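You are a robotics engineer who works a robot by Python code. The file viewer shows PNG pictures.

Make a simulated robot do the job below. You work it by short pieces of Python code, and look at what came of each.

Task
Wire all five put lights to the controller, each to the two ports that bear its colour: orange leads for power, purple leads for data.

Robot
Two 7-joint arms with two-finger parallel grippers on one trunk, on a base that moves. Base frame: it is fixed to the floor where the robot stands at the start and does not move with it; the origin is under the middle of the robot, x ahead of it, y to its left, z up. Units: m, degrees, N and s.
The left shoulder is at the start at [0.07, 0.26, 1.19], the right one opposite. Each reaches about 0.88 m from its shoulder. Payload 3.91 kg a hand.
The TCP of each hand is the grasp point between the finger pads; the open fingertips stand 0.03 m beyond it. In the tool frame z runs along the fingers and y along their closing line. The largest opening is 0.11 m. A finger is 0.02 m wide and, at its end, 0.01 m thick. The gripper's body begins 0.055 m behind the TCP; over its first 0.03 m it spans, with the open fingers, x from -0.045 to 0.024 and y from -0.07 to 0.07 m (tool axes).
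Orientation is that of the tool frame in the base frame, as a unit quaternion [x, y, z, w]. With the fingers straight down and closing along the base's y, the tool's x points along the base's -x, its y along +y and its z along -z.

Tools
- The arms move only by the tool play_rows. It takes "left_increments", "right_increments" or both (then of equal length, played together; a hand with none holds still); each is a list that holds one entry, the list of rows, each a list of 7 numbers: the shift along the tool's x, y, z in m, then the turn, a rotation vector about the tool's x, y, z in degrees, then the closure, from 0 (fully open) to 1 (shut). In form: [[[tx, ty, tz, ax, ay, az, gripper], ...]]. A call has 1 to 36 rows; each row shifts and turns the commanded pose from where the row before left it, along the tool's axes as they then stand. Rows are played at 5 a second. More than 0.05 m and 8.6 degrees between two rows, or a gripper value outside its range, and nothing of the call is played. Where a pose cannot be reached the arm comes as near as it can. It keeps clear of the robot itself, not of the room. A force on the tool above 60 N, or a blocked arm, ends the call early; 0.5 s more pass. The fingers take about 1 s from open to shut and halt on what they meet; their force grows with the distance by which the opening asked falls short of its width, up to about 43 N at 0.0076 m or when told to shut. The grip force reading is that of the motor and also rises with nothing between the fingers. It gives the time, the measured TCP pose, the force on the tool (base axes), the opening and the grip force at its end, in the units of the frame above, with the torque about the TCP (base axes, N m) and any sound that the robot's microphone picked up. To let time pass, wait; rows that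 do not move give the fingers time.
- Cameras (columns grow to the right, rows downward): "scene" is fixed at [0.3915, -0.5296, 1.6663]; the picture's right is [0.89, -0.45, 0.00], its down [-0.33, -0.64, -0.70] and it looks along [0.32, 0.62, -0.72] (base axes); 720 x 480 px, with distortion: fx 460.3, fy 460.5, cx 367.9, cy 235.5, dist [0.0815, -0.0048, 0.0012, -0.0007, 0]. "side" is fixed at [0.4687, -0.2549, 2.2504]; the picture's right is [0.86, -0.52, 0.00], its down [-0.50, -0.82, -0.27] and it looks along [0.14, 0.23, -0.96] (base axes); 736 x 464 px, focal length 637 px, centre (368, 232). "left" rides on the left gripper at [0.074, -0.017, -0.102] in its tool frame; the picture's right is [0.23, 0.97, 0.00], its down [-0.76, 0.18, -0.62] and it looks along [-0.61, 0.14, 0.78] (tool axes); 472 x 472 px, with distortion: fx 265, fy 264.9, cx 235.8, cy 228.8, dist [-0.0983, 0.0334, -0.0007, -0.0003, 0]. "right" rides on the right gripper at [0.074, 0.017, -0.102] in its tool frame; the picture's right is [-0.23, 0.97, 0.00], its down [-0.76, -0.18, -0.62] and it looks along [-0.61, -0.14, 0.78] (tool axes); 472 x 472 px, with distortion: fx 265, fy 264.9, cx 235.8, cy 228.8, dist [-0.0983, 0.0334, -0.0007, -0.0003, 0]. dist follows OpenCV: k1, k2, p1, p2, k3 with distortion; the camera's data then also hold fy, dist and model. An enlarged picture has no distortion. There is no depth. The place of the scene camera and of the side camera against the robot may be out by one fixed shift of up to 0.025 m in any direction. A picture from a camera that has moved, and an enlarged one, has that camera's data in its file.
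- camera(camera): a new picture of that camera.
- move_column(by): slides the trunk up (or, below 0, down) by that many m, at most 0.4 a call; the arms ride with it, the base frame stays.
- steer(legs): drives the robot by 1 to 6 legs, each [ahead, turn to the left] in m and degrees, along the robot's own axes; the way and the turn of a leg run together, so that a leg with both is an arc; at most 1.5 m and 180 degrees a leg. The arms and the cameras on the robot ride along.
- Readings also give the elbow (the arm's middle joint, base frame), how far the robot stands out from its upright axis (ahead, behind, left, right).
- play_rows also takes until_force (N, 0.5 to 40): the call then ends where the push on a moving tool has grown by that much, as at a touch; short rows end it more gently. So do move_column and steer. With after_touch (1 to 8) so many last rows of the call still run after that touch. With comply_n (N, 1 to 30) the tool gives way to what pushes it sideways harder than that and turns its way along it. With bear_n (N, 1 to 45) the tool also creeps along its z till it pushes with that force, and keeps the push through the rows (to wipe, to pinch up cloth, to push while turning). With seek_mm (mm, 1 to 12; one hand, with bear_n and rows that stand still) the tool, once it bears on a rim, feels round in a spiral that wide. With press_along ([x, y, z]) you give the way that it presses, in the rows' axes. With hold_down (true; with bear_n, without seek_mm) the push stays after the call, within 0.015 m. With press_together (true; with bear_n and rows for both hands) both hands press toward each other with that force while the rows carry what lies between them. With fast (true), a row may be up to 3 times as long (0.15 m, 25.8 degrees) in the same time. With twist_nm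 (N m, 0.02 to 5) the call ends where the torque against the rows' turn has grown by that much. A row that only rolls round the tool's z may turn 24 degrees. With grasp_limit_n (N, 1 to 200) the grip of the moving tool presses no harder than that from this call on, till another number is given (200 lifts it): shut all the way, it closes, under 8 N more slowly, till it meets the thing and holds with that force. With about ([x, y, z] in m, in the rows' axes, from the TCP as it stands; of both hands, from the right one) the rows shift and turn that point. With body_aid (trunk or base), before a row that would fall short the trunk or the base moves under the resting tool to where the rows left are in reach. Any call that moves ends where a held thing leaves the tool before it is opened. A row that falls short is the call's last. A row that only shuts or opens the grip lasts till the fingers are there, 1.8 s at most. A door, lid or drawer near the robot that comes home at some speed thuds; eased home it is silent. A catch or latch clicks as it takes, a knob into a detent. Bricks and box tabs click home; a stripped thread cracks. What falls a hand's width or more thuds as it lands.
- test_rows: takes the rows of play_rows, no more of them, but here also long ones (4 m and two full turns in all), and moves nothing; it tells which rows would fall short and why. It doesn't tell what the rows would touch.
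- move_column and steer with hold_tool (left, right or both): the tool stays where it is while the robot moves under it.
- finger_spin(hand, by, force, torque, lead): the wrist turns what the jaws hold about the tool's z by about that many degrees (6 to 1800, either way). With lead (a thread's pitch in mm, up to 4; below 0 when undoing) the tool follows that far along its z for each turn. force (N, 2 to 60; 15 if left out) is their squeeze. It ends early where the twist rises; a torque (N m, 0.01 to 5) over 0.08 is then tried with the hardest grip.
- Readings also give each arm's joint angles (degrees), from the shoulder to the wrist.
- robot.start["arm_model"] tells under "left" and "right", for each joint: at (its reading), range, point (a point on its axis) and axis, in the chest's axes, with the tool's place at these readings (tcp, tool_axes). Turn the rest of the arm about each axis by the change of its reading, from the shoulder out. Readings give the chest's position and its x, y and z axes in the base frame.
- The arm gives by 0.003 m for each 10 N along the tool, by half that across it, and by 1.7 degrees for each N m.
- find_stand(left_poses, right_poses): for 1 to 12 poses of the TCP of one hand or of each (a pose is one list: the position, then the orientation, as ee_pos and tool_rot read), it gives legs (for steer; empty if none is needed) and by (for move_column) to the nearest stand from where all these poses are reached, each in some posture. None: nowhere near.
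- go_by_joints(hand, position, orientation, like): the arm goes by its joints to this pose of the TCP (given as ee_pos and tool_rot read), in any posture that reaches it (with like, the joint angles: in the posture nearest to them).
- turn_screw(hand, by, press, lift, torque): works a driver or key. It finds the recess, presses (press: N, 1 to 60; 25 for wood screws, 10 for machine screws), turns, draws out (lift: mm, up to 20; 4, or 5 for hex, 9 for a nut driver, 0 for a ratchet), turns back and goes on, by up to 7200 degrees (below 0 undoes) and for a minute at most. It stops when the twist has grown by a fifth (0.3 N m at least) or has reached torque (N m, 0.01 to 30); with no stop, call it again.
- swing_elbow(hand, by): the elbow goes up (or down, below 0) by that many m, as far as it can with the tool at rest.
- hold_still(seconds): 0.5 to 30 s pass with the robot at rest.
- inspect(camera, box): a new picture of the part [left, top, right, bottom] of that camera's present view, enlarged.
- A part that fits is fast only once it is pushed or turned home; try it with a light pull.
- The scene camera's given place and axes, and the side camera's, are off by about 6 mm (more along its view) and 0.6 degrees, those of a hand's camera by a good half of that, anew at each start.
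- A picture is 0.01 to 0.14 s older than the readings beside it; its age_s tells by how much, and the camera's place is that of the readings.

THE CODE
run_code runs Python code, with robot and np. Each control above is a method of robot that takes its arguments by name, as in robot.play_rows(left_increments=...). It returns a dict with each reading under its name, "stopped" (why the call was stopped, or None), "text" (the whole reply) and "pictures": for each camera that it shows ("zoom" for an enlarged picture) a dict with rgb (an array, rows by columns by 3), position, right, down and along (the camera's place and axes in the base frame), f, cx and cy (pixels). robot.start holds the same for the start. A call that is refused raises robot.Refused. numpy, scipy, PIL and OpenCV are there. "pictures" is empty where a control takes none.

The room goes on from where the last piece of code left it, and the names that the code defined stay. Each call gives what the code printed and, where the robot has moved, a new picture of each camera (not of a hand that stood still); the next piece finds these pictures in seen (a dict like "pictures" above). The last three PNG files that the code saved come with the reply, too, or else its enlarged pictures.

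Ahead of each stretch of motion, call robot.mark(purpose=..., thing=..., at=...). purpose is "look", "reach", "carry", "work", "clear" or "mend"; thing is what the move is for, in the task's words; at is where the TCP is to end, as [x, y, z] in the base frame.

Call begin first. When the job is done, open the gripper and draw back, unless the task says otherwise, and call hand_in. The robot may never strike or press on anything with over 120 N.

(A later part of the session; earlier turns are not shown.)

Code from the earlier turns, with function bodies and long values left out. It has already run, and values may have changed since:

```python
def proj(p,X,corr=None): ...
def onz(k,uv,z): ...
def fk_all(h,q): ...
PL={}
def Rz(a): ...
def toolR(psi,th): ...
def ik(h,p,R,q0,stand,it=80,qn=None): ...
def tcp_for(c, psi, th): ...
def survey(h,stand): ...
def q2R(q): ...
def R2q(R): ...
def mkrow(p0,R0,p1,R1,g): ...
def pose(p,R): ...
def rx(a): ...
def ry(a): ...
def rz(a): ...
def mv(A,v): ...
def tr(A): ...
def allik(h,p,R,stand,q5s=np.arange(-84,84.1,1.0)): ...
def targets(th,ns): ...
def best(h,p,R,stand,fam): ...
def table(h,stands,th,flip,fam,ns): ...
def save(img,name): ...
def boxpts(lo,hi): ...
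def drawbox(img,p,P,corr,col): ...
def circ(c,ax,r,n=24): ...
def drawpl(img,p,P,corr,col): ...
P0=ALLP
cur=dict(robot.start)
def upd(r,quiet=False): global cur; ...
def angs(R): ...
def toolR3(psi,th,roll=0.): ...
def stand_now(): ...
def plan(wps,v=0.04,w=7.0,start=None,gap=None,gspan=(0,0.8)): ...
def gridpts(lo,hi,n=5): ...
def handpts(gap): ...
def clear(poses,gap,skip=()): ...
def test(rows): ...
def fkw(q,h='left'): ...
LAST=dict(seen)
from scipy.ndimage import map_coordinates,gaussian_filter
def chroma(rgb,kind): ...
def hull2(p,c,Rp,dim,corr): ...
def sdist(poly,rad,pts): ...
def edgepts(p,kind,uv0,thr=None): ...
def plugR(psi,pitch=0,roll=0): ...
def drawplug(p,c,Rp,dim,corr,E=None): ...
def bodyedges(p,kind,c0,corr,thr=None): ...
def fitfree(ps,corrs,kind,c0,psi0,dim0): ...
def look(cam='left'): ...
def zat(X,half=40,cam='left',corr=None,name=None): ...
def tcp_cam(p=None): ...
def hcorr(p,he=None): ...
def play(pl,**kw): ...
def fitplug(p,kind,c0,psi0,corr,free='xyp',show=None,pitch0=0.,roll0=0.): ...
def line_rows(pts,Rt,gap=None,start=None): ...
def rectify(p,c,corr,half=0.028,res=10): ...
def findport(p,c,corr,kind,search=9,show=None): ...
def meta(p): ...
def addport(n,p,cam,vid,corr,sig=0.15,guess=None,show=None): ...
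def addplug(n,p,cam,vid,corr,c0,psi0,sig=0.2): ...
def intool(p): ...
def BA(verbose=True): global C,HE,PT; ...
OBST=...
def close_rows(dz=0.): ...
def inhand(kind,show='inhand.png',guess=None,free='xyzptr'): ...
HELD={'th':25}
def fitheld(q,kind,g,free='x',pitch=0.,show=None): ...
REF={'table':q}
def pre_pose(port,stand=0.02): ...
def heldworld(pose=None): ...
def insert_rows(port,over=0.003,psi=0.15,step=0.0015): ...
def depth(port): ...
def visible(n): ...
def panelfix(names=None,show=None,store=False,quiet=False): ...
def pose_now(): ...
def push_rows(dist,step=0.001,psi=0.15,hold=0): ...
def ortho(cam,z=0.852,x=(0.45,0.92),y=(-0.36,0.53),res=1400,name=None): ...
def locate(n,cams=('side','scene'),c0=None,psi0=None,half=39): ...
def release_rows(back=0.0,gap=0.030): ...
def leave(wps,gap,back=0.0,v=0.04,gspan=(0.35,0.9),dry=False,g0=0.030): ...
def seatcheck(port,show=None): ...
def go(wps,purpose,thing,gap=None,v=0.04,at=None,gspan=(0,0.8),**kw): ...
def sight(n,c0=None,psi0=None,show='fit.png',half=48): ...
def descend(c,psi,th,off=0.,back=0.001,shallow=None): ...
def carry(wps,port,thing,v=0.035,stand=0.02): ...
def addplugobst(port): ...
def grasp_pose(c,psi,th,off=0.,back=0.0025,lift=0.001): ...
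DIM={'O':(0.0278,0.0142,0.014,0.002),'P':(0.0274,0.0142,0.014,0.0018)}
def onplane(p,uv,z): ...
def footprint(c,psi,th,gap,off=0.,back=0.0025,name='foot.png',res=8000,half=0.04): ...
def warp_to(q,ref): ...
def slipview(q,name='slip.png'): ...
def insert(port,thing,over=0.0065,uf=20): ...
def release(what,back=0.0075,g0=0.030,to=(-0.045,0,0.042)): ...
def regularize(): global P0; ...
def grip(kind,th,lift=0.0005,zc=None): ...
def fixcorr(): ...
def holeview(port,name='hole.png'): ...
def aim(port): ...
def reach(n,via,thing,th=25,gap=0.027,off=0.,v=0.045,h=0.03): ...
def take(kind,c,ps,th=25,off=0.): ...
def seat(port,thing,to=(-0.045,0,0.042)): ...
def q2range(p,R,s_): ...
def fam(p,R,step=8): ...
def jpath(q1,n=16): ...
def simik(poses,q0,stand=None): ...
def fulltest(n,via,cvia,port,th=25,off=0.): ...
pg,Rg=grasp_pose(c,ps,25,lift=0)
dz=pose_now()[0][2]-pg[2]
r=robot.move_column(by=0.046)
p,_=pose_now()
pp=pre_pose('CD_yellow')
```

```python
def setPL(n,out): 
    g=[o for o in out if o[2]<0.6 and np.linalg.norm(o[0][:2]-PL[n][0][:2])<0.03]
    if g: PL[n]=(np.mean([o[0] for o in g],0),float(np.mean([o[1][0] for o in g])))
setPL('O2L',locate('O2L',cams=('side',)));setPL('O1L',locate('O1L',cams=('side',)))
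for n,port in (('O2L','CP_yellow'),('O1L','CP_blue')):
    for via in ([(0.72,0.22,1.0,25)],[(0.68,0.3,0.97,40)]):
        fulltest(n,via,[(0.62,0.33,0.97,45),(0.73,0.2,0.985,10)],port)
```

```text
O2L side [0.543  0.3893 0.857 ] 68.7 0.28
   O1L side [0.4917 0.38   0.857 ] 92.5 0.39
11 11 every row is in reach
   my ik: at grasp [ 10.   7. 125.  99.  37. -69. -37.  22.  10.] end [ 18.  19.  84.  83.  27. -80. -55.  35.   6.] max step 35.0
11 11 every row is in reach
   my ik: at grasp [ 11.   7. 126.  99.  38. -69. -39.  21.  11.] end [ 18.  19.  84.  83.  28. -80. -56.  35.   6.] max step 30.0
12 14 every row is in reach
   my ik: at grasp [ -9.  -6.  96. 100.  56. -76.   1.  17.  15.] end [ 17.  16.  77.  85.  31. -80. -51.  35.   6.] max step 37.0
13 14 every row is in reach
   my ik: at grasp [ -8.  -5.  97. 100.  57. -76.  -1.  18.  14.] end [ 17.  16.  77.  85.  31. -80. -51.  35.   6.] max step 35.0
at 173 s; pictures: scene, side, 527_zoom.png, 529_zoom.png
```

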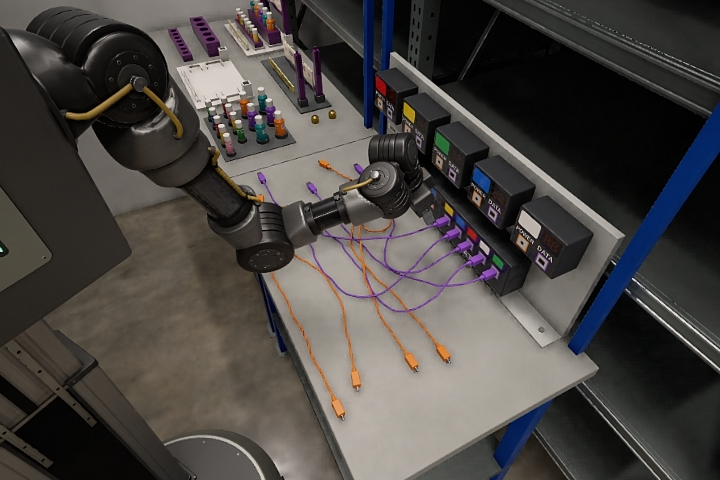

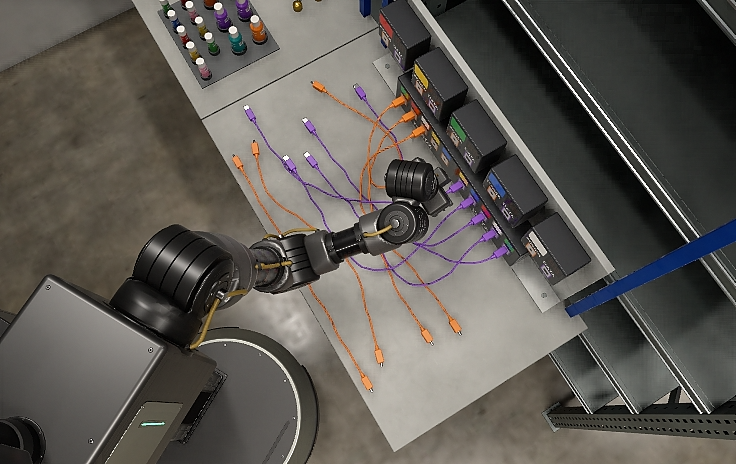

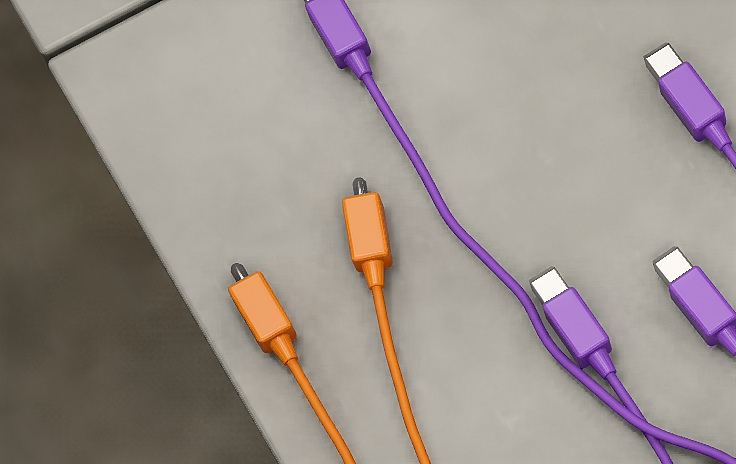

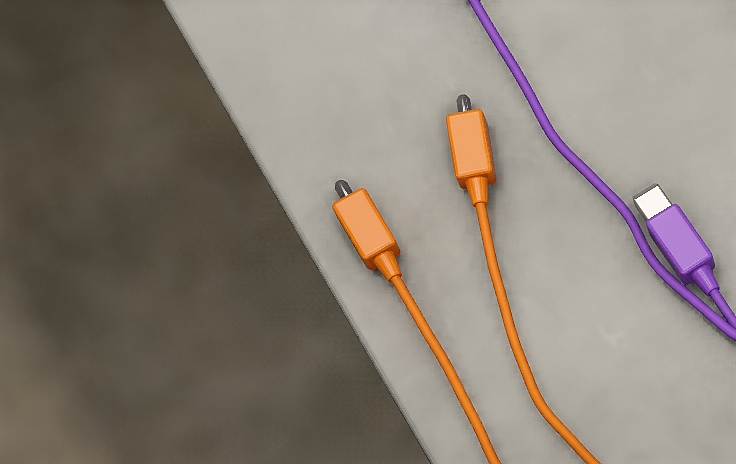

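```python
def take(kind,c,ps,th=25,off=0.):
    pg,Rg=grasp_pose(c,ps,th,off=off,lift=0);p,_=pose_now();t=test(line_rows([p+(pg-[0,0,0.01]-p)*f for f in np.linspace(0,1,10)[1:]],Rg)[0]);assert 'every row' in t,t
    dz=descend(c,ps,th,off=off);assert abs(dz)<0.002,dz
    grip(kind,th);assert 0.012<cur['left_finger_gap']<0.015
c,ps=reach('O2L',[(0.70,0.25,0.99,30)],'fourth orange lead, left plug')
```

```text
clear [('fing-table', 0.0298), ('fing-CD_yellow', 0.0442)]
t 175.6 stop: None p [0.5366 0.3769 0.9099] psi,th,roll [68.7 24.8  0. ] F [0.5, 0.3, 0.9] gap 0.0268 0.2 q [5.6, 5.9, 117.6, 102.9, 52.5, -75.1, -44.3] chest [0.0829, -0.0482, 1.4202]
   target err mm [-0.9  1.8 -1.5] read-cam [-0.3 -0.3  0.5]
   sight O2L [0.5428 0.3878 0.857 ] 69.1 0.2 | free z [0.5412 0.3819 0.862 ] 70.8 0.13
at 176 s; pictures: scene, left, side, foot.png
```

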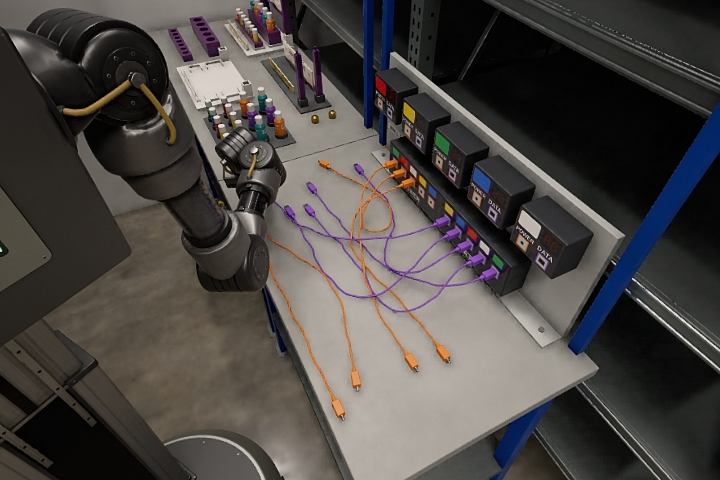

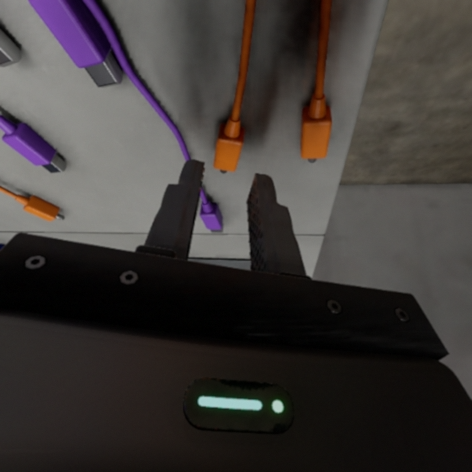

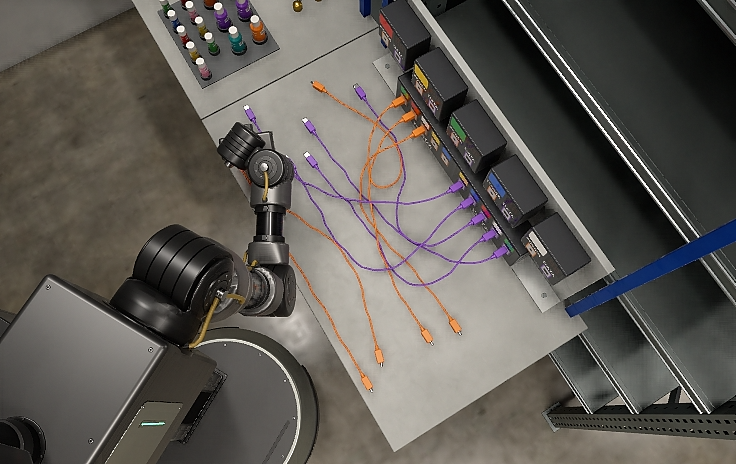

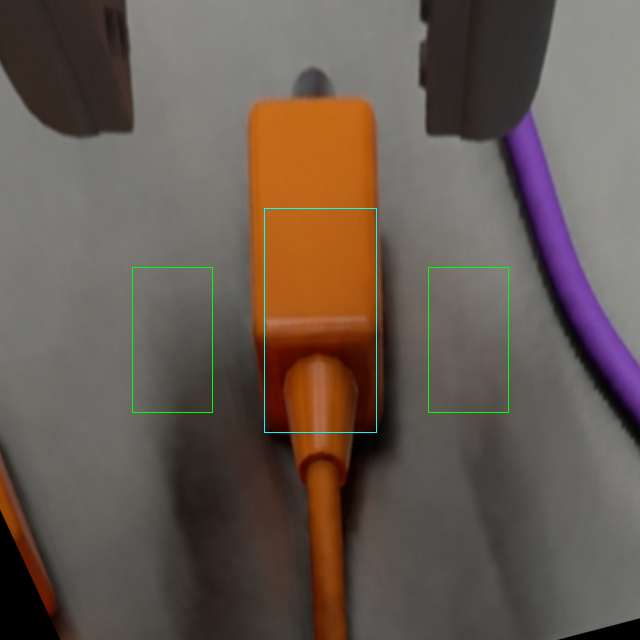

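```python
take('O',c,69.5);p,_=pose_now()
def carry_any(Ws,port,thing,**kw):
    for W in Ws:
        try: return carry(W,port,thing,**kw)
        except RuntimeError as e: print('   no:',str(e)[:160])
    raise RuntimeError('no path')
carry_any([[(p[0]+0.005,p[1]-0.005,0.95,65),(0.64,0.31,1.0,38),(0.74,0.19,1.0,8)],[(p[0]+0.005,p[1]-0.005,0.93,65),(0.64,0.31,0.97,38),(0.74,0.19,0.985,8)]],'CP_yellow','fourth orange lead plug to controller POWER yellow')
```

```text
t 178.5 stop: stopped in row 12 (left hand): the force on the tool changed by as much as was asked; the commanded pose now lies on the row's line, as far along as the tool got p [0.5379 0.3742 0.8814] psi,th,roll [69.4 25.4 -0. ] F [-0.7, 0.5, -0.7] gap 0.0268 0.0 q [11.6, 8.2, 126.4, 99.0, 39.4, -67.8, -41.1] chest [0.0832, -0.0486, 1.4202]
   target err mm [-0.1 -0.8  3.7] read-cam [-0.6 -0.7  0.1]
   height over plan mm -0.0
t 179.8 stop: None p [0.5382 0.3746 0.8816] psi,th,roll [69.4 25.3 -0. ] F [-0.4, 1.0, 0.9] gap 0.0137 42.4 q [11.4, 8.2, 126.2, 98.9, 39.8, -68.0, -41.2] chest [0.0834, -0.0485, 1.4202]
   in hand [-0.0001  0.     -0.0246] [ 7.62 -0.19] gap 0.0137
   rows 15 [('fing-CP_white', 0.0166), ('fing-ctrl', 0.0197), ('box-lights', 0.0274)]
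t 183.3 stop: None p [0.8473 0.1639 0.9521] psi,th,roll [ 0.2 25.  -0.3] F [0.0, 0.9, 0.1] gap 0.0137 42.9 q [18.8, 18.2, 84.0, 86.3, 41.9, -81.3, -69.3] chest [0.0833, -0.0484, 1.4206]
   target err mm [ 1.2 -0.3  2.9] read-cam [-0.4  0.2  0.3]
   fix ['CP_blue', 'CD_yellow', 'CP_red', 'CP_green'] dTCP mm [-0.06  0.57 -0.03] rot [-0.01  0.01 -0.01] res [ 0.8  0.4 -0.3 -0.2 -1.  -0.6  0.4  0.3]
   tip - port mm [-18.51   0.03   2.52] F [0.0, 0.9, 0.1] T [0.02, -0.01, -0.03]
at 183 s; pictures: scene, left, side, inhand.png, slip.png
```

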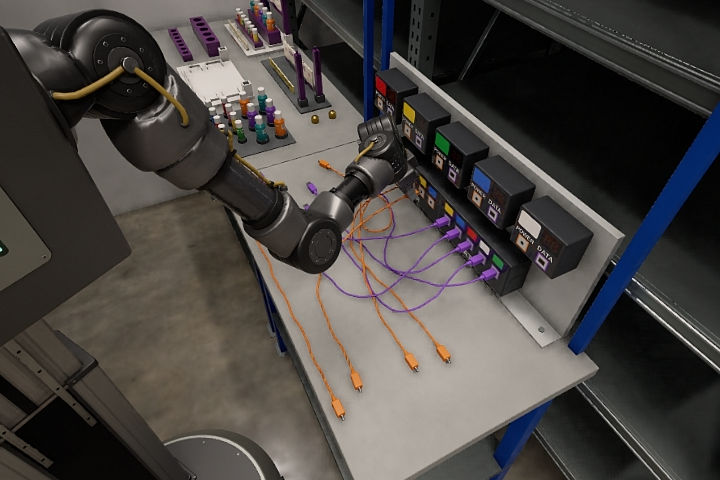

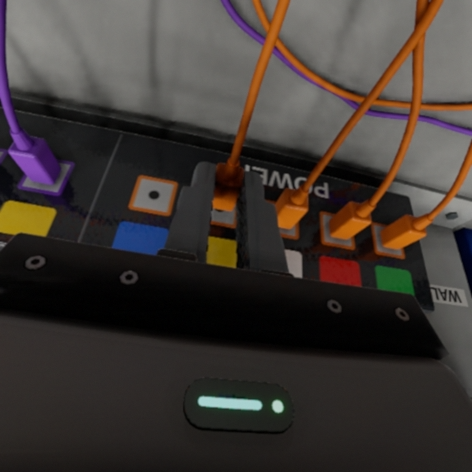

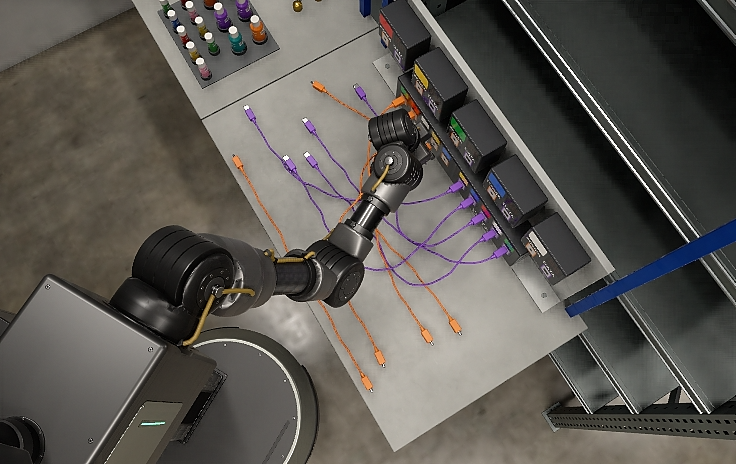

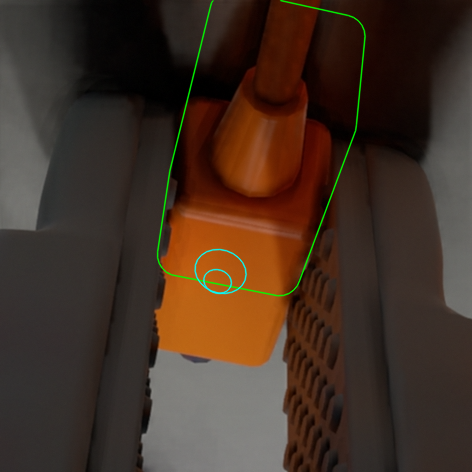

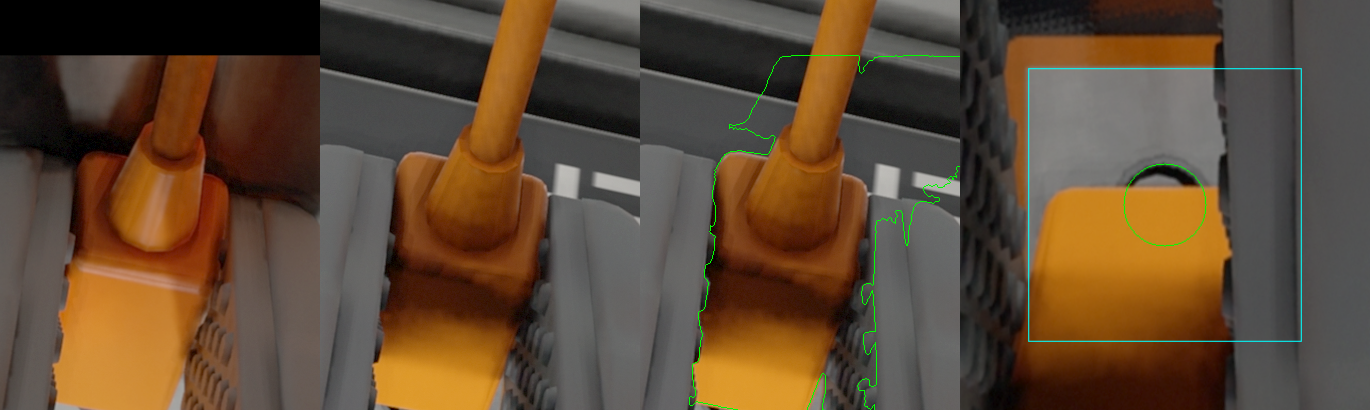

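```python
import inspect as _ins
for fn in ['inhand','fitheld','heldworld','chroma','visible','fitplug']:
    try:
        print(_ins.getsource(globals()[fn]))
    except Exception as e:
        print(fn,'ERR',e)
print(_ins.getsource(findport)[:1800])
look()
q,g=inhand('O',guess=np.array([0.0145,0,-0.0246]));save(q['rgb'],'a.png');save(LAST['left']['rgb'],'b.png');save(REF['table']['rgb'],'c.png')
```

```text
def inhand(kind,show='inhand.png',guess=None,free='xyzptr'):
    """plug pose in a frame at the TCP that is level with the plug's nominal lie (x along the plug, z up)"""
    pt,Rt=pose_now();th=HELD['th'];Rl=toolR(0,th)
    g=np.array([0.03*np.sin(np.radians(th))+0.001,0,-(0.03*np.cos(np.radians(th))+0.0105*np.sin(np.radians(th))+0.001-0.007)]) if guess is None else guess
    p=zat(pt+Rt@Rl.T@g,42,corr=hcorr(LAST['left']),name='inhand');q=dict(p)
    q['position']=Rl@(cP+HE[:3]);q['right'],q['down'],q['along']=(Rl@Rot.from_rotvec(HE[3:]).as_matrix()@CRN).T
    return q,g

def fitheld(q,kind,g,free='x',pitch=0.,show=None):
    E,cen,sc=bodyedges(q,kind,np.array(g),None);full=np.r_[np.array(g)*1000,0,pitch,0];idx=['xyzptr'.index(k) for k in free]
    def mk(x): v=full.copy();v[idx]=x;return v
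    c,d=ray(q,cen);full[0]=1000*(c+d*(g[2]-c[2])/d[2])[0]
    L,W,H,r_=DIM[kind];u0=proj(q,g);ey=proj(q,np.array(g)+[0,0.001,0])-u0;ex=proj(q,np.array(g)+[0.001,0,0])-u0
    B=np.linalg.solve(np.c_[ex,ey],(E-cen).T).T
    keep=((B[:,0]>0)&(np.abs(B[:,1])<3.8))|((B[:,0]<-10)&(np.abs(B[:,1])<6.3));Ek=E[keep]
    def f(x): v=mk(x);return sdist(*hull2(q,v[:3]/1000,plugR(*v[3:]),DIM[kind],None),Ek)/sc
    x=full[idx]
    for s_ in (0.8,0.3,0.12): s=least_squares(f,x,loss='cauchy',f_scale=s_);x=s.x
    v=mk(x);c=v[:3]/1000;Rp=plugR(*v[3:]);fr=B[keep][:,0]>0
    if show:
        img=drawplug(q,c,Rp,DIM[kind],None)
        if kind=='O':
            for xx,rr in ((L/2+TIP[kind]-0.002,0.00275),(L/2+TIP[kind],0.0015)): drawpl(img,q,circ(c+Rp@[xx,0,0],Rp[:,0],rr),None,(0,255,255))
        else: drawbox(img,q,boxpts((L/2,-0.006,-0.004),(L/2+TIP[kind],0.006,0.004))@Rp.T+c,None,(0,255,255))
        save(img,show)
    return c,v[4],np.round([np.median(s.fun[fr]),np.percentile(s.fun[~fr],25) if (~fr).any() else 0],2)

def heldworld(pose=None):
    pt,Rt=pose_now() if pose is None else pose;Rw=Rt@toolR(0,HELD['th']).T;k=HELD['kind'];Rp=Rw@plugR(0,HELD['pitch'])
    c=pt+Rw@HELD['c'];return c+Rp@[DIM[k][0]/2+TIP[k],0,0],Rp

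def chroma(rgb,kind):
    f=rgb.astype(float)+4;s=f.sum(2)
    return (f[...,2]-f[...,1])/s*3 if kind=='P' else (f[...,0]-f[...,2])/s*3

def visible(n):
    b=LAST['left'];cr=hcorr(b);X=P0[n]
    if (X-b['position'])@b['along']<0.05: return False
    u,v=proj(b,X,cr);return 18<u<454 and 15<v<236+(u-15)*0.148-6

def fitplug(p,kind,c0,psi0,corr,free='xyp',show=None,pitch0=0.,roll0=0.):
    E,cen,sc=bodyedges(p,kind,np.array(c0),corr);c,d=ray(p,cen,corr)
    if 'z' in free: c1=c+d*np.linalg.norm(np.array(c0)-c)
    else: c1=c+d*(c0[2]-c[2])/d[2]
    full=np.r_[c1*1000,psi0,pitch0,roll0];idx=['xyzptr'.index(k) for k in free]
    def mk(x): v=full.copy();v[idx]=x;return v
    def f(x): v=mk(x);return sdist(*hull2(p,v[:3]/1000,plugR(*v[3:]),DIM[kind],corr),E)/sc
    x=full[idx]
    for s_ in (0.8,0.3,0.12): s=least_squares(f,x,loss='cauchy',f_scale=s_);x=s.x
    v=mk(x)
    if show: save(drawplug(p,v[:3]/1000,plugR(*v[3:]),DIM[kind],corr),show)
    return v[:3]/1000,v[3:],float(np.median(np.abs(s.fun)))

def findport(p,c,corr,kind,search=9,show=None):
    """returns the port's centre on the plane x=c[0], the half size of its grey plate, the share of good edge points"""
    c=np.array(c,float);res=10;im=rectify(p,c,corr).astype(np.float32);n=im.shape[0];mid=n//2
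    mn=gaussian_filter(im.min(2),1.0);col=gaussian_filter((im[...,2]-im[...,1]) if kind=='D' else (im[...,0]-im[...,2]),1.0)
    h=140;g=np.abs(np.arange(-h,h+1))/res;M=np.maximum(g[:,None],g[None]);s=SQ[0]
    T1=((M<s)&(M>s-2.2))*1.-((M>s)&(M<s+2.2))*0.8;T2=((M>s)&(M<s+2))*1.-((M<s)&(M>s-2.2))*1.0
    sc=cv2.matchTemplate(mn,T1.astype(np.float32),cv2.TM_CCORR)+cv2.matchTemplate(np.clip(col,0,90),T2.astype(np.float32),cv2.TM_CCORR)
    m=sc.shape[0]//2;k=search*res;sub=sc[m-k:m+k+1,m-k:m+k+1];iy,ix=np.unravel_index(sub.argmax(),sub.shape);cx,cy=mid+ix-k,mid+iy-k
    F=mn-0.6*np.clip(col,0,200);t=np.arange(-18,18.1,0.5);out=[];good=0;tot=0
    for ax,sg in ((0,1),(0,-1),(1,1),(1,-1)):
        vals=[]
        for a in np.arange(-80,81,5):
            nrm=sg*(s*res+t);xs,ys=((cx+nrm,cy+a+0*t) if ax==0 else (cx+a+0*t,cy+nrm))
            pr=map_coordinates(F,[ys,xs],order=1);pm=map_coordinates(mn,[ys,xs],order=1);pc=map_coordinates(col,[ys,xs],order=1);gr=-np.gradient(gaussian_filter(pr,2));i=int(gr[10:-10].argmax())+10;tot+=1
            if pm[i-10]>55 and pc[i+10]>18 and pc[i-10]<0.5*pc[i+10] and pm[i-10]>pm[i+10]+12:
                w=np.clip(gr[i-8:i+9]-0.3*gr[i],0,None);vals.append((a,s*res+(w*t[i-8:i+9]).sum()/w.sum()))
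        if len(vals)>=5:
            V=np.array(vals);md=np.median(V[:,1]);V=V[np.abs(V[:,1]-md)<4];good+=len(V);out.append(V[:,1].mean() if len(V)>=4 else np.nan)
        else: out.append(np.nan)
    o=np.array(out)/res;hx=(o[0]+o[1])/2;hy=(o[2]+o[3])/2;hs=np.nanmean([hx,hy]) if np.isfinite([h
at 183 s; pictures: a.png, b.png, c.png
```

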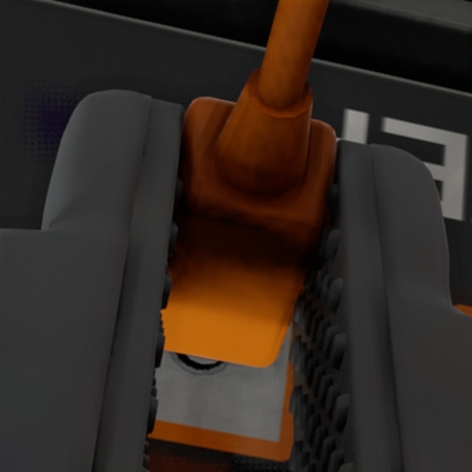

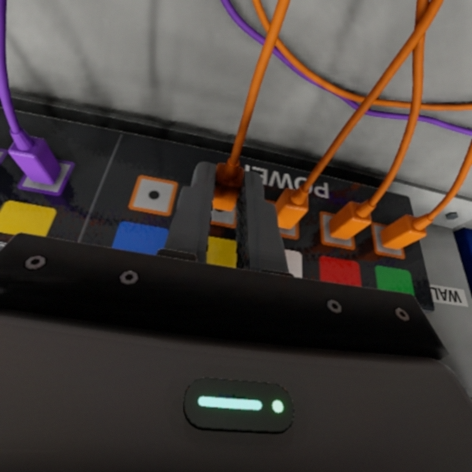

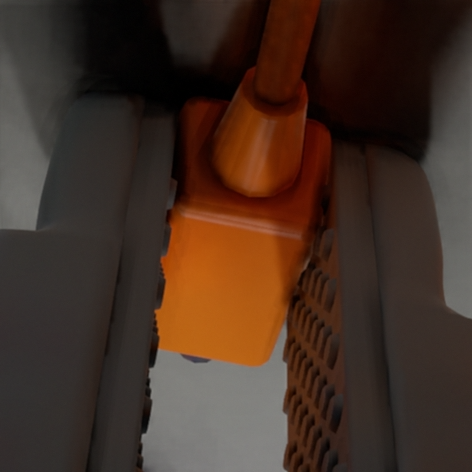

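```python
def frontfit(q,kind,zc,x0=0.0145,show=None):
    """x of the plug centre from the top front edge only"""
    L,W,H,r_=DIM[kind];ch=gaussian_filter(chroma(q['rgb'],kind),0.8);xs=np.arange(x0+L/2-0.008,x0+L/2+0.008,0.0001);est=[]
    for y in np.linspace(-0.0035,0.0035,9):
        uv=np.array([proj(q,np.array([x,y,zc+H/2-0.0004])) for x in xs]);pr=map_coordinates(ch,[uv[:,1],uv[:,0]],order=1);gr=-np.gradient(gaussian_filter(pr,1.5));i=int(gr[5:-5].argmax())+5
        w=np.clip(gr[i-5:i+6]-0.3*gr[i],0,None);est.append((w*xs[i-5:i+6]).sum()/w.sum())
    return np.median(est)-L/2,np.std(est)
print(frontfit(REF['table'],'O',-0.0246),frontfit(q,'O',-0.0246))
c,pt,e=fitheld(q,'O',np.array([0.0145,0,-0.0246]),'x',show='a.png');print(c,pt,e)
```

```text
(np.float64(0.013741908402284085), np.float64(4.746883449131174e-05)) (np.float64(0.01396927473803897), np.float64(0.00025264740182027063))
[ 0.0146  0.     -0.0246] 0.0 [-0.04 -0.17]
at 183 s; pictures: a.png
```

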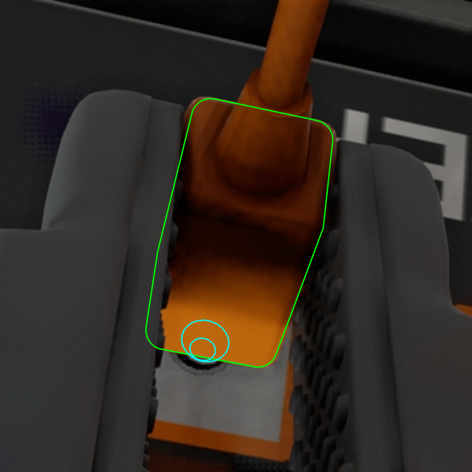

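```python
HELD['c']=c
def grip(kind,th,lift=0.0005,zc=None):
    r=play(close_rows(lift));t=np.radians(th)
    zc=-(0.03*np.cos(t)+0.01*np.sin(t)+0.0002-0.007) if zc is None else zc
    HELD.update(kind=kind,th=th,pitch=0.,c=np.array([0.03*np.sin(t)+0.002,0,zc]))
    q,g=inhand(kind,guess=HELD['c']);xf,sd=frontfit(q,kind,zc,HELD['c'][0])
    try: c,pt,e=fitheld(q,kind,HELD['c'],'x',show='inhand.png')
    except Exception as ex: c,e=np.array([9,0,zc]),str(ex)
    if abs(c[0]-xf-0.0007)>0.0015: print('   outline fit',c,'dropped for the front edge');c=np.array([xf+0.0007,0,zc])
    HELD['c']=c;REF['table']=q;print('   in hand',c,e,'front',round(xf,4),round(sd,4),'gap',r['left_finger_gap'])
panelfix();depth(P0['CP_yellow'])
pl=insert_rows(P0['CP_yellow'],over=0.0065,step=0.002)
for p,R in pl[1]: print(np.round((heldworld((p,R))[0]-P0['CP_yellow'])*1000,2))
```

```text
fix ['CP_blue', 'CD_yellow', 'CP_red', 'CP_green'] dTCP mm [-0.06  0.57 -0.03] rot [-0.01  0.01 -0.01] res [ 0.8  0.4 -0.3 -0.2 -1.  -0.6  0.4  0.3]
   tip - port mm [-3.75  0.09  2.53] F [0.0, 0.9, 0.1] T [0.02, -0.01, -0.03]
[-3.87  0.25  0.62]
[-4.    0.29 -0.2 ]
[-2.    0.29 -0.2 ]
[-0.   0.3 -0.2]
[ 2.    0.31 -0.2 ]
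[ 4.    0.31 -0.2 ]
[ 6.    0.32 -0.2 ]
[ 8.    0.32 -0.2 ]
[10.    0.33 -0.2 ]
[12.    0.33 -0.2 ]
[14.    0.34 -0.2 ]
at 183 s; pictures: 564_zoom.png, 565_zoom.png, 566_zoom.png
```

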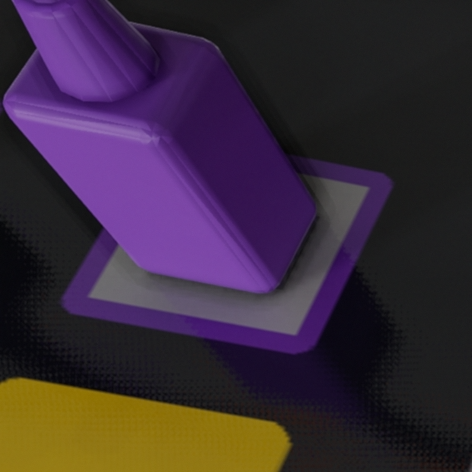

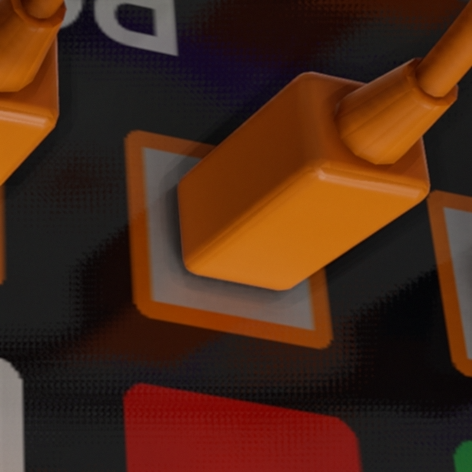

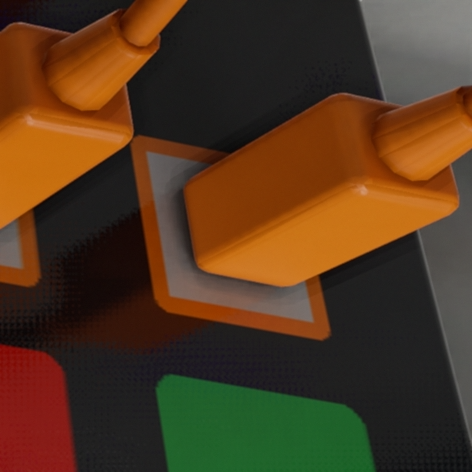

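```python
seat('CP_yellow','orange lead (yellow light), controller end')
ortho('side',name='map.png')
```

```text
t 186.1 stop: None p [0.8593 0.1636 0.9495] psi,th,roll [-0.  24.8 -0.3] F [-9.2, -1.3, 0.8] gap 0.0137 42.8 q [20.2, 20.0, 84.7, 82.5, 40.3, -79.2, -68.9] chest [0.0821, -0.0486, 1.4205]
   | heard: snap
   target err mm [-6.  -0.8  0.5] read-cam [-0.5  0.3  0.4]
   tip - port mm [ 8.73  0.27 -0.2 ] F [-9.2, -1.3, 0.8] T [-0.08, 0.16, -0.04]
t 188.4 stop: None p [0.8115 0.1641 0.9908] psi,th,roll [ 0.1 25.1  0.5] F [0.0, -0.3, 0.6] gap 0.0266 0.1 q [8.1, 15.7, 74.5, 99.1, 48.3, -93.1, -63.2] chest [0.0844, -0.0482, 1.4195]
   target err mm [-1.6 -0.5 -0.3] read-cam [-0.4 -0.9 -0. ]
at 188 s; pictures: scene, left, side, slip.png, seat.png, map.png
```

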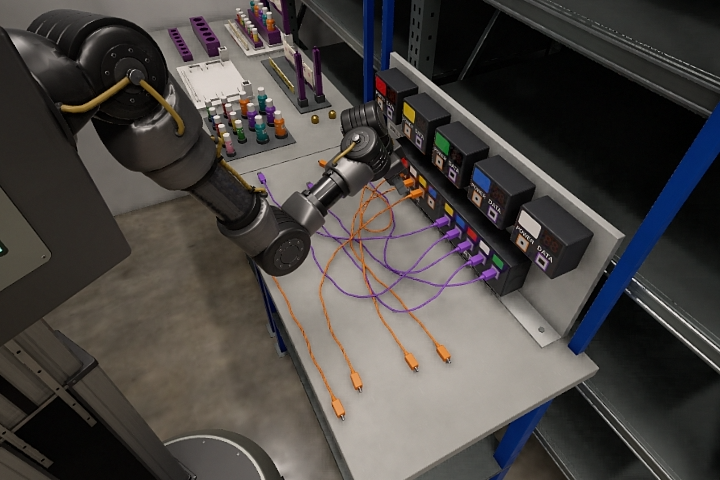

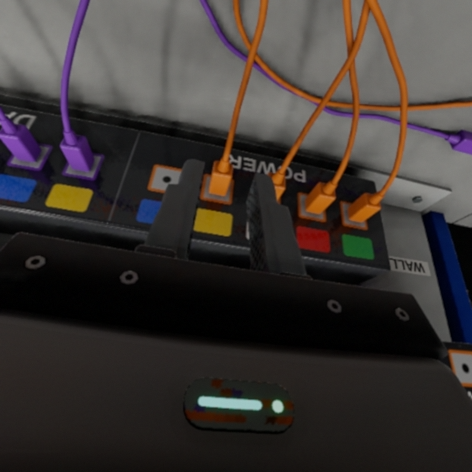

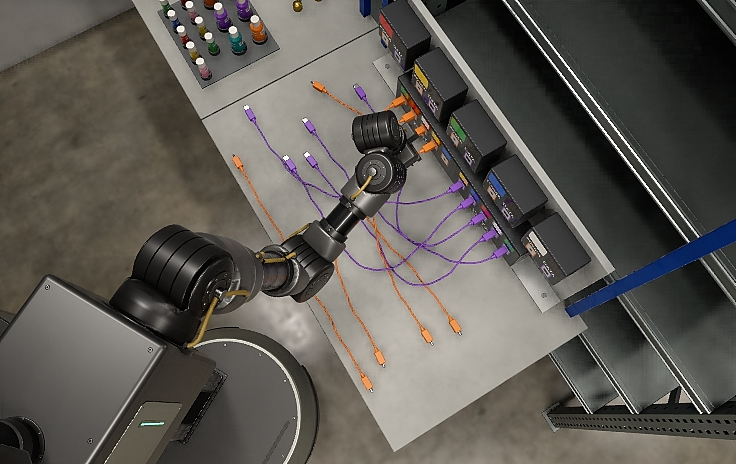

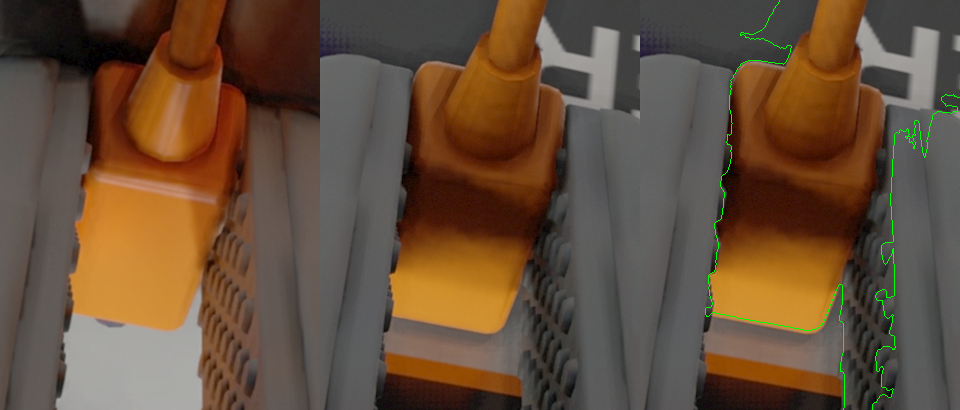

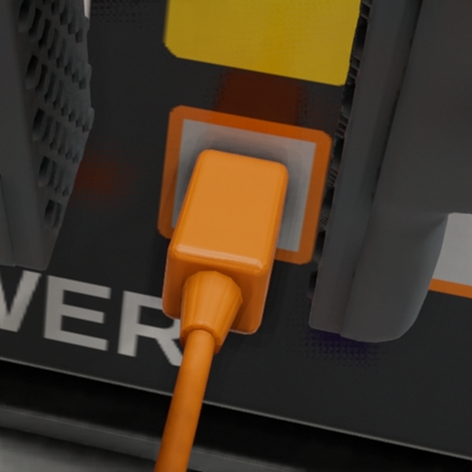

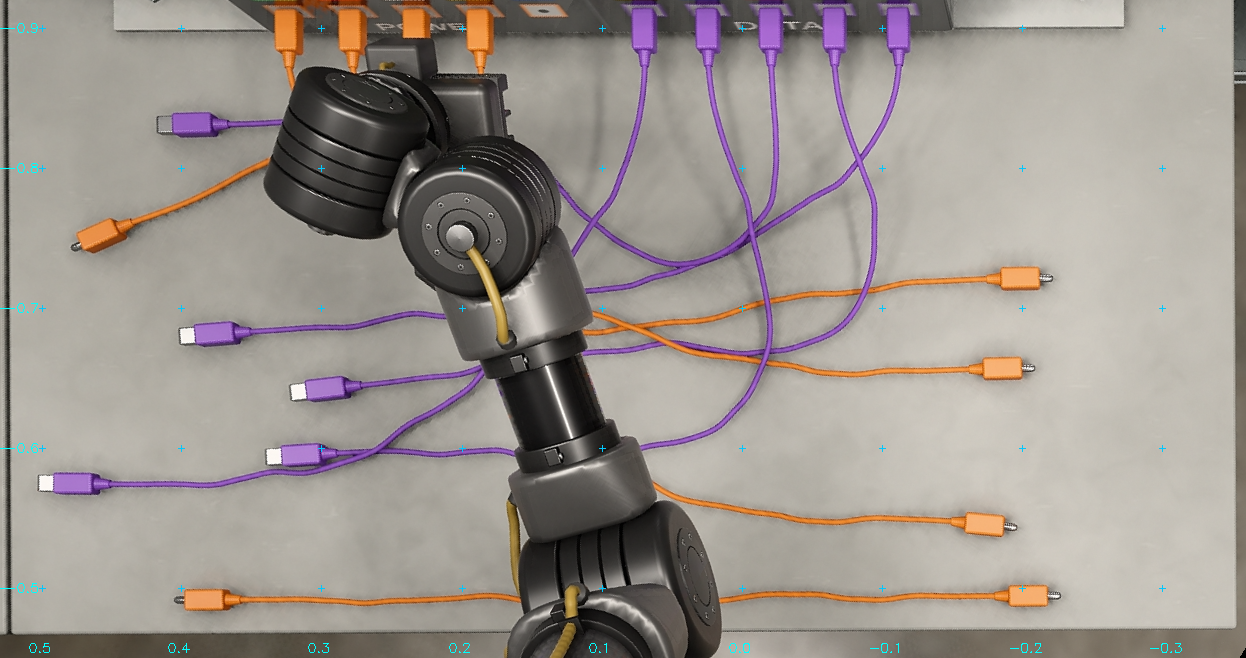

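```python
print(PL)
o=locate('O1L',c0=(0.492,0.380,0.857),psi0=91)
fulltest('O1L',[(0.72,0.22,1.0,25)],[(0.62,0.33,0.97,45),(0.73,0.2,0.985,10)],'CP_blue')
print(OBST)
```

```text
{'O1L': (array([0.4917, 0.38  , 0.857 ]), 92.51673484705387), 'O2L': (array([0.543 , 0.3893, 0.857 ]), 68.7027472922626), 'P1L': (array([0.5752, 0.473 , 0.8567]), np.float64(97.15541778057084)), 'P2L': (array([0.5943, 0.3182, 0.8567]), np.float64(90.31507339618224)), 'P3L': (array([0.6421, 0.292 , 0.8568]), np.float64(95.70895364526959)), 'O3L': (array([0.6716, 0.3875, 0.8568]), np.float64(88.42117239279048)), 'P4L': (array([0.6776, 0.4637, 0.8567]), np.float64(96.51144793426587)), 'O4L': (array([0.7154, 0.3698, 0.8567]), np.float64(134.50418735492258)), 'P5L': (array([0.8298, 0.3876, 0.8567]), np.float64(87.70888517716779)), 'O5L': (array([0.809 , 0.2845, 0.857 ]), 126.0), 'O1R': (array([ 0.4947, -0.2039,  0.8566]), np.float64(-90.60832953052098)), 'P1R': (array([ 0.5262, -0.0887,  0.8568]), np.float64(-77.58698069947442)), 'O2R': (array([ 0.5463, -0.1669,  0.8568]), np.float64(-104.58621596451344)), 'P2R': (array([ 0.6148, -0.2653,  0.857 ]), np.float64(-88.29755232002101)), 'O3R': (array([ 0.6563, -0.1915,  0.8565]), np.float64(-85.7793712473481)), 'P3R': (array([ 0.7067, -0.287 ,  0.8566]), np.float64(-84.99684316206636)), 'O4R': (array([ 0.7184, -0.1683,  0.8565]), np.float64(-81.05115635977091)), 'P4R': (array([ 0.7586, -0.1082,  0.8567]), np.float64(-65.70459065420751)), 'P5R': (array([ 0.8187, -0.1971,  0.8568]), np.float64(-90.52535608317213)), 'O5R': (array([ 0.8489, -0.2864,  0.8567]), np.float64(-90.67665687781562))}
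   O1L side [0.4917 0.3801 0.857 ] 92.7 0.38
   O1L scene [0.554  0.4159 0.857 ] 53.4 0.3
12 14 every row is in reach
   my ik: at grasp [-11.  -7.  94. 101.  52. -77.   8.  16.  12.] end [ 16.  16.  77.  86.  24. -80. -44.  35.   5.] max step 26.0
{'table': ((0.468, -0.35, 0.8), (0.96, 1.3, 0.85)), 'ctrl': ((0.888, -0.152, 0.85), (0.96, 0.326, 0.975)), 'lights': ((0.888, -0.239, 1.03), (0.96, 0.413, 1.12)), 'board': ((0.955, -0.28, 0.85), (1.0, 0.455, 1.15)), 'CP_red': ((np.float64(0.8502913363639103), np.float64(0.24292847492492475), np.float64(0.9170796486777173)), (np.float64(0.8882913363639103), np.float64(0.25792847492492477), np.float64(0.9320796486777172))), 'CP_white': ((np.float64(0.8504541530493557), np.float64(0.19957597281473874), np.float64(0.9170928054397747)), (np.float64(0.8884541530493557), np.float64(0.21457597281473875), np.float64(0.9320928054397746))), 'CP_green': ((np.float64(0.850221680611534), np.float64(0.28591141222327837), np.float64(0.9170920715340969)), (np.float64(0.8882216806115341), np.float64(0.3009114122232784), np.float64(0.9320920715340968))), 'CD_red': ((np.float64(0.8513097179411806), np.float64(-0.04071730103837271), np.float64(0.9171114042758063)), (np.float64(0.8893097179411806), np.float64(-0.025717301038372713), np.float64(0.9321114042758062))), 'CD_green': ((np.float64(0.8515802393101332), np.float64(-0.12682972617895227), np.float64(0.9171045737104356)), (np.float64(0.8895802393101332), np.float64(-0.11182972617895226), np.float64(0.9321045737104355))), 'CD_white': ((np.float64(0.8514247005139691), np.float64(-0.08382972617895229), np.float64(0.9171092128647466)), (np.float64(0.8894247005139692), np.float64(-0.06882972617895228), np.float64(0.9321092128647465))), 'CD_blue': ((np.float64(0.8510818064432367), np.float64(0.002470273821047723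), np.float64(0.9171049453338834)), (np.float64(0.8890818064432368), np.float64(0.017470273821047724), np.float64(0.9321049453338833))), 'CD_yellow': ((np.float64(0.8509823068890544), np.float64(0.04547027382104772), np.float64(0.9170754726032846)), (np.float64(0.8889823068890544), np.float64(0.06047027382104772), np.float64(0.9320754726032845))), 'CP_yellow': ((np.float64(0.850642106307357), np.float64(0.15667065176604938), np.float64(0.9170961631911817)), (np.float64(0.8886421063073571), np.float64(0.1716706517660494), np.float64(0.9320961631911816)))}
at 188 s; pictures: scene, side, 590_zoom.png, 592_zoom.png
```

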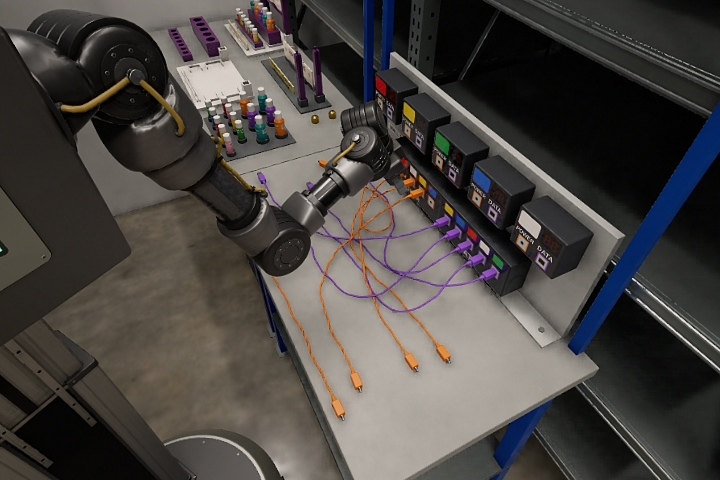

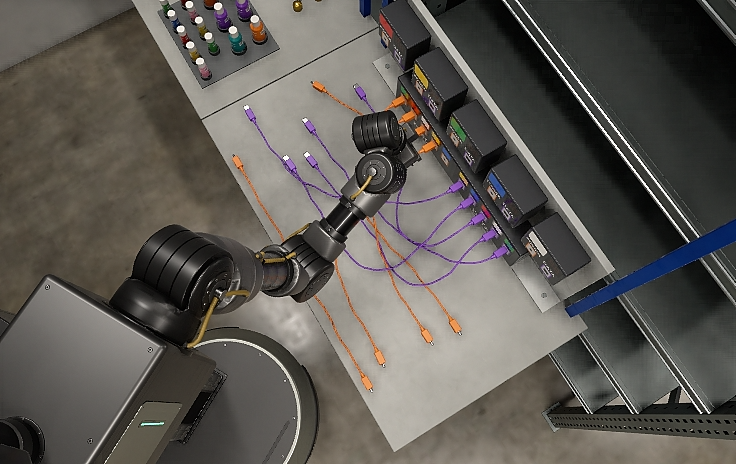

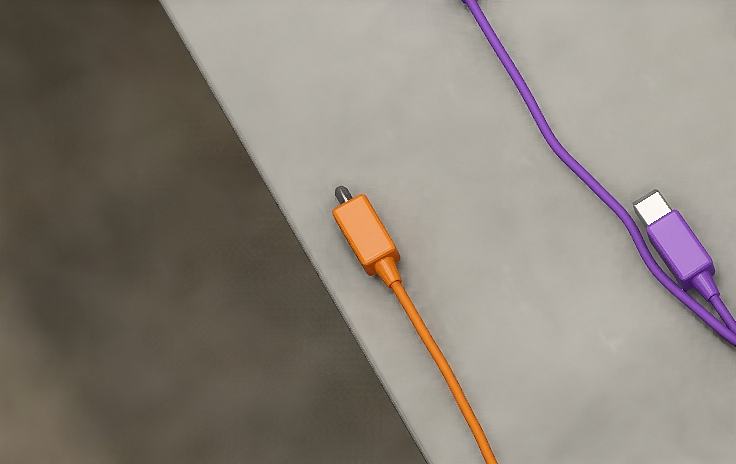

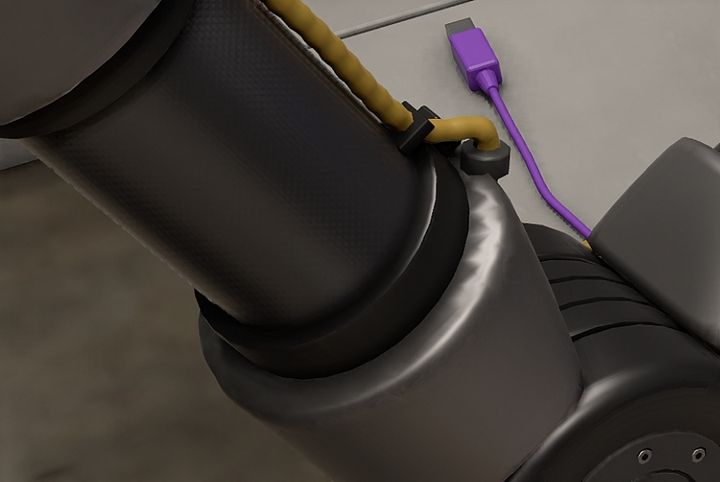

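```python
c,ps=reach('O1L',[(0.72,0.22,1.0,25)],'orange lead (blue light), controller end');print(c,ps)
```

```text
clear [('fing-table', 0.0298), ('fing-CP_yellow', 0.0473)]
t 191.9 stop: None p [0.4918 0.3636 0.9095] psi,th,roll [92.7 24.5  0.1] F [0.3, 0.2, 1.0] gap 0.0266 0.0 q [-21.2, -6.4, 81.2, 105.2, 65.5, -86.1, 8.1] chest [0.0843, -0.0495, 1.4203]
   target err mm [-0.5 -1.2 -1.9] read-cam [-0.8 -0.8  0.6]
   sight O1L [0.4921 0.3791 0.857 ] 89.9 0.1 | free z [0.4925 0.3768 0.8588] 90.4 0.15
[0.4921 0.3791 0.857 ] 90.15296647775277
at 192 s; pictures: scene, left, side, foot.png
```

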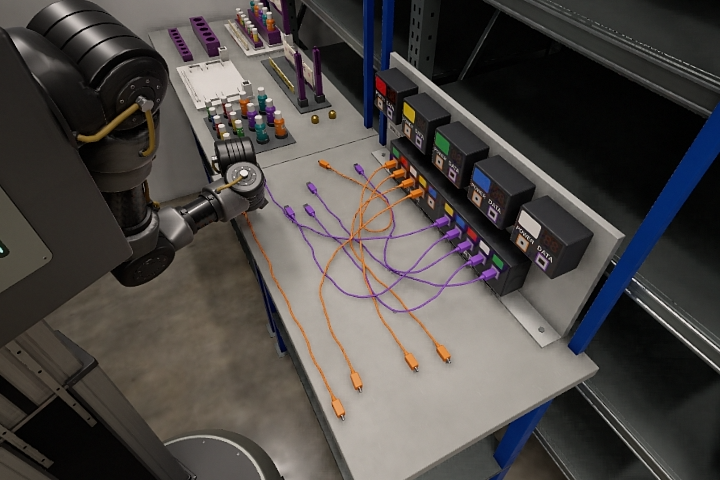

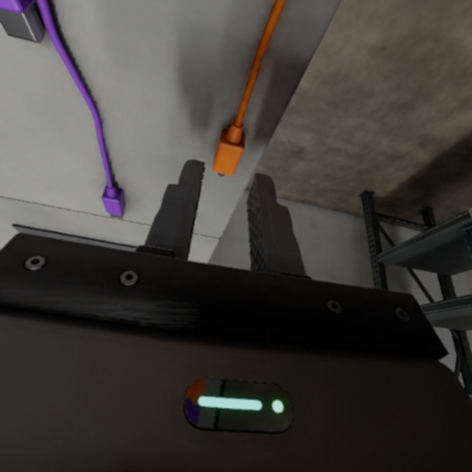

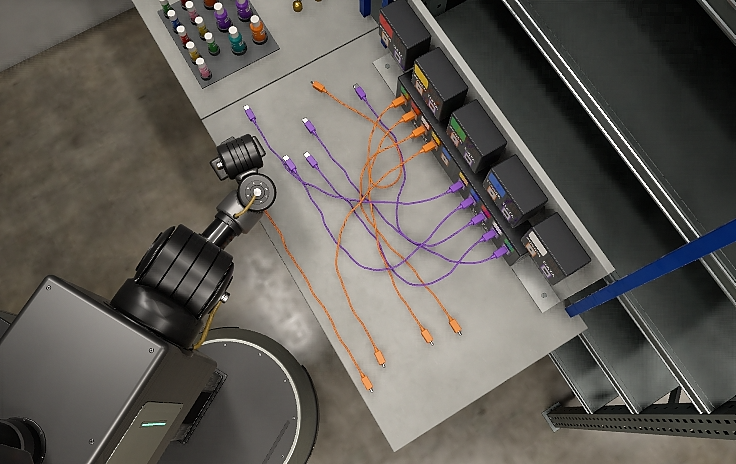

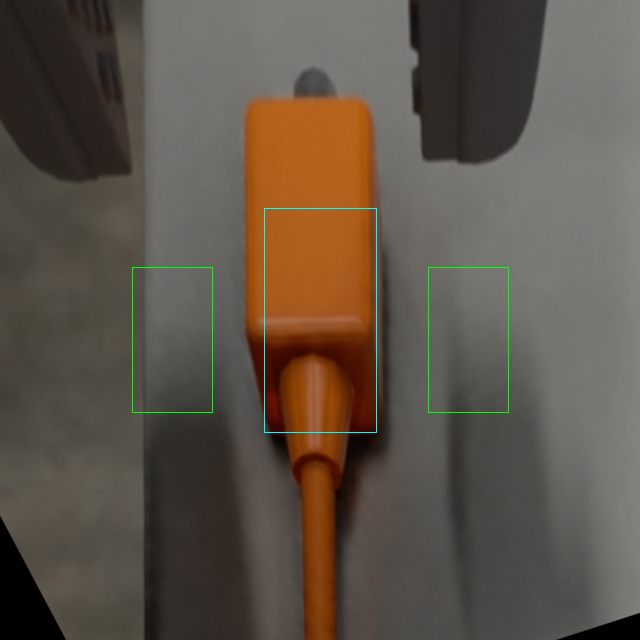

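```python
take('O',c,ps);ortho('side',name='map.png')
```

```text
t 194.9 stop: stopped in row 12 (left hand): the force on the tool changed by as much as was asked; the commanded pose now lies on the row's line, as far along as the tool got p [0.4911 0.3668 0.881 ] psi,th,roll [90.2 25.1  0. ] F [-1.1, 0.4, 0.1] gap 0.0266 0.0 q [-7.7, -6.2, 99.4, 101.3, 50.2, -75.7, 1.5] chest [0.0836, -0.0474, 1.4198]
   target err mm [-1.   1.4  3.2] read-cam [-0.8 -0.6  0.2]
   height over plan mm -0.5
t 196.0 stop: None p [0.4913 0.3666 0.881 ] psi,th,roll [90.2 25.1  0. ] F [-0.4, 0.8, -0.2] gap 0.0136 43.2 q [-7.7, -6.2, 99.3, 101.3, 50.2, -75.7, 1.5] chest [0.0836, -0.0474, 1.4199]
   outline fit [ 0.0033  0.     -0.0246] dropped for the front edge
   in hand [ 0.0127  0.     -0.0246] [ 4.89 -1.04] front 0.012 0.0 gap 0.0136
at 196 s; pictures: scene, left, side, inhand.png, map.png
```

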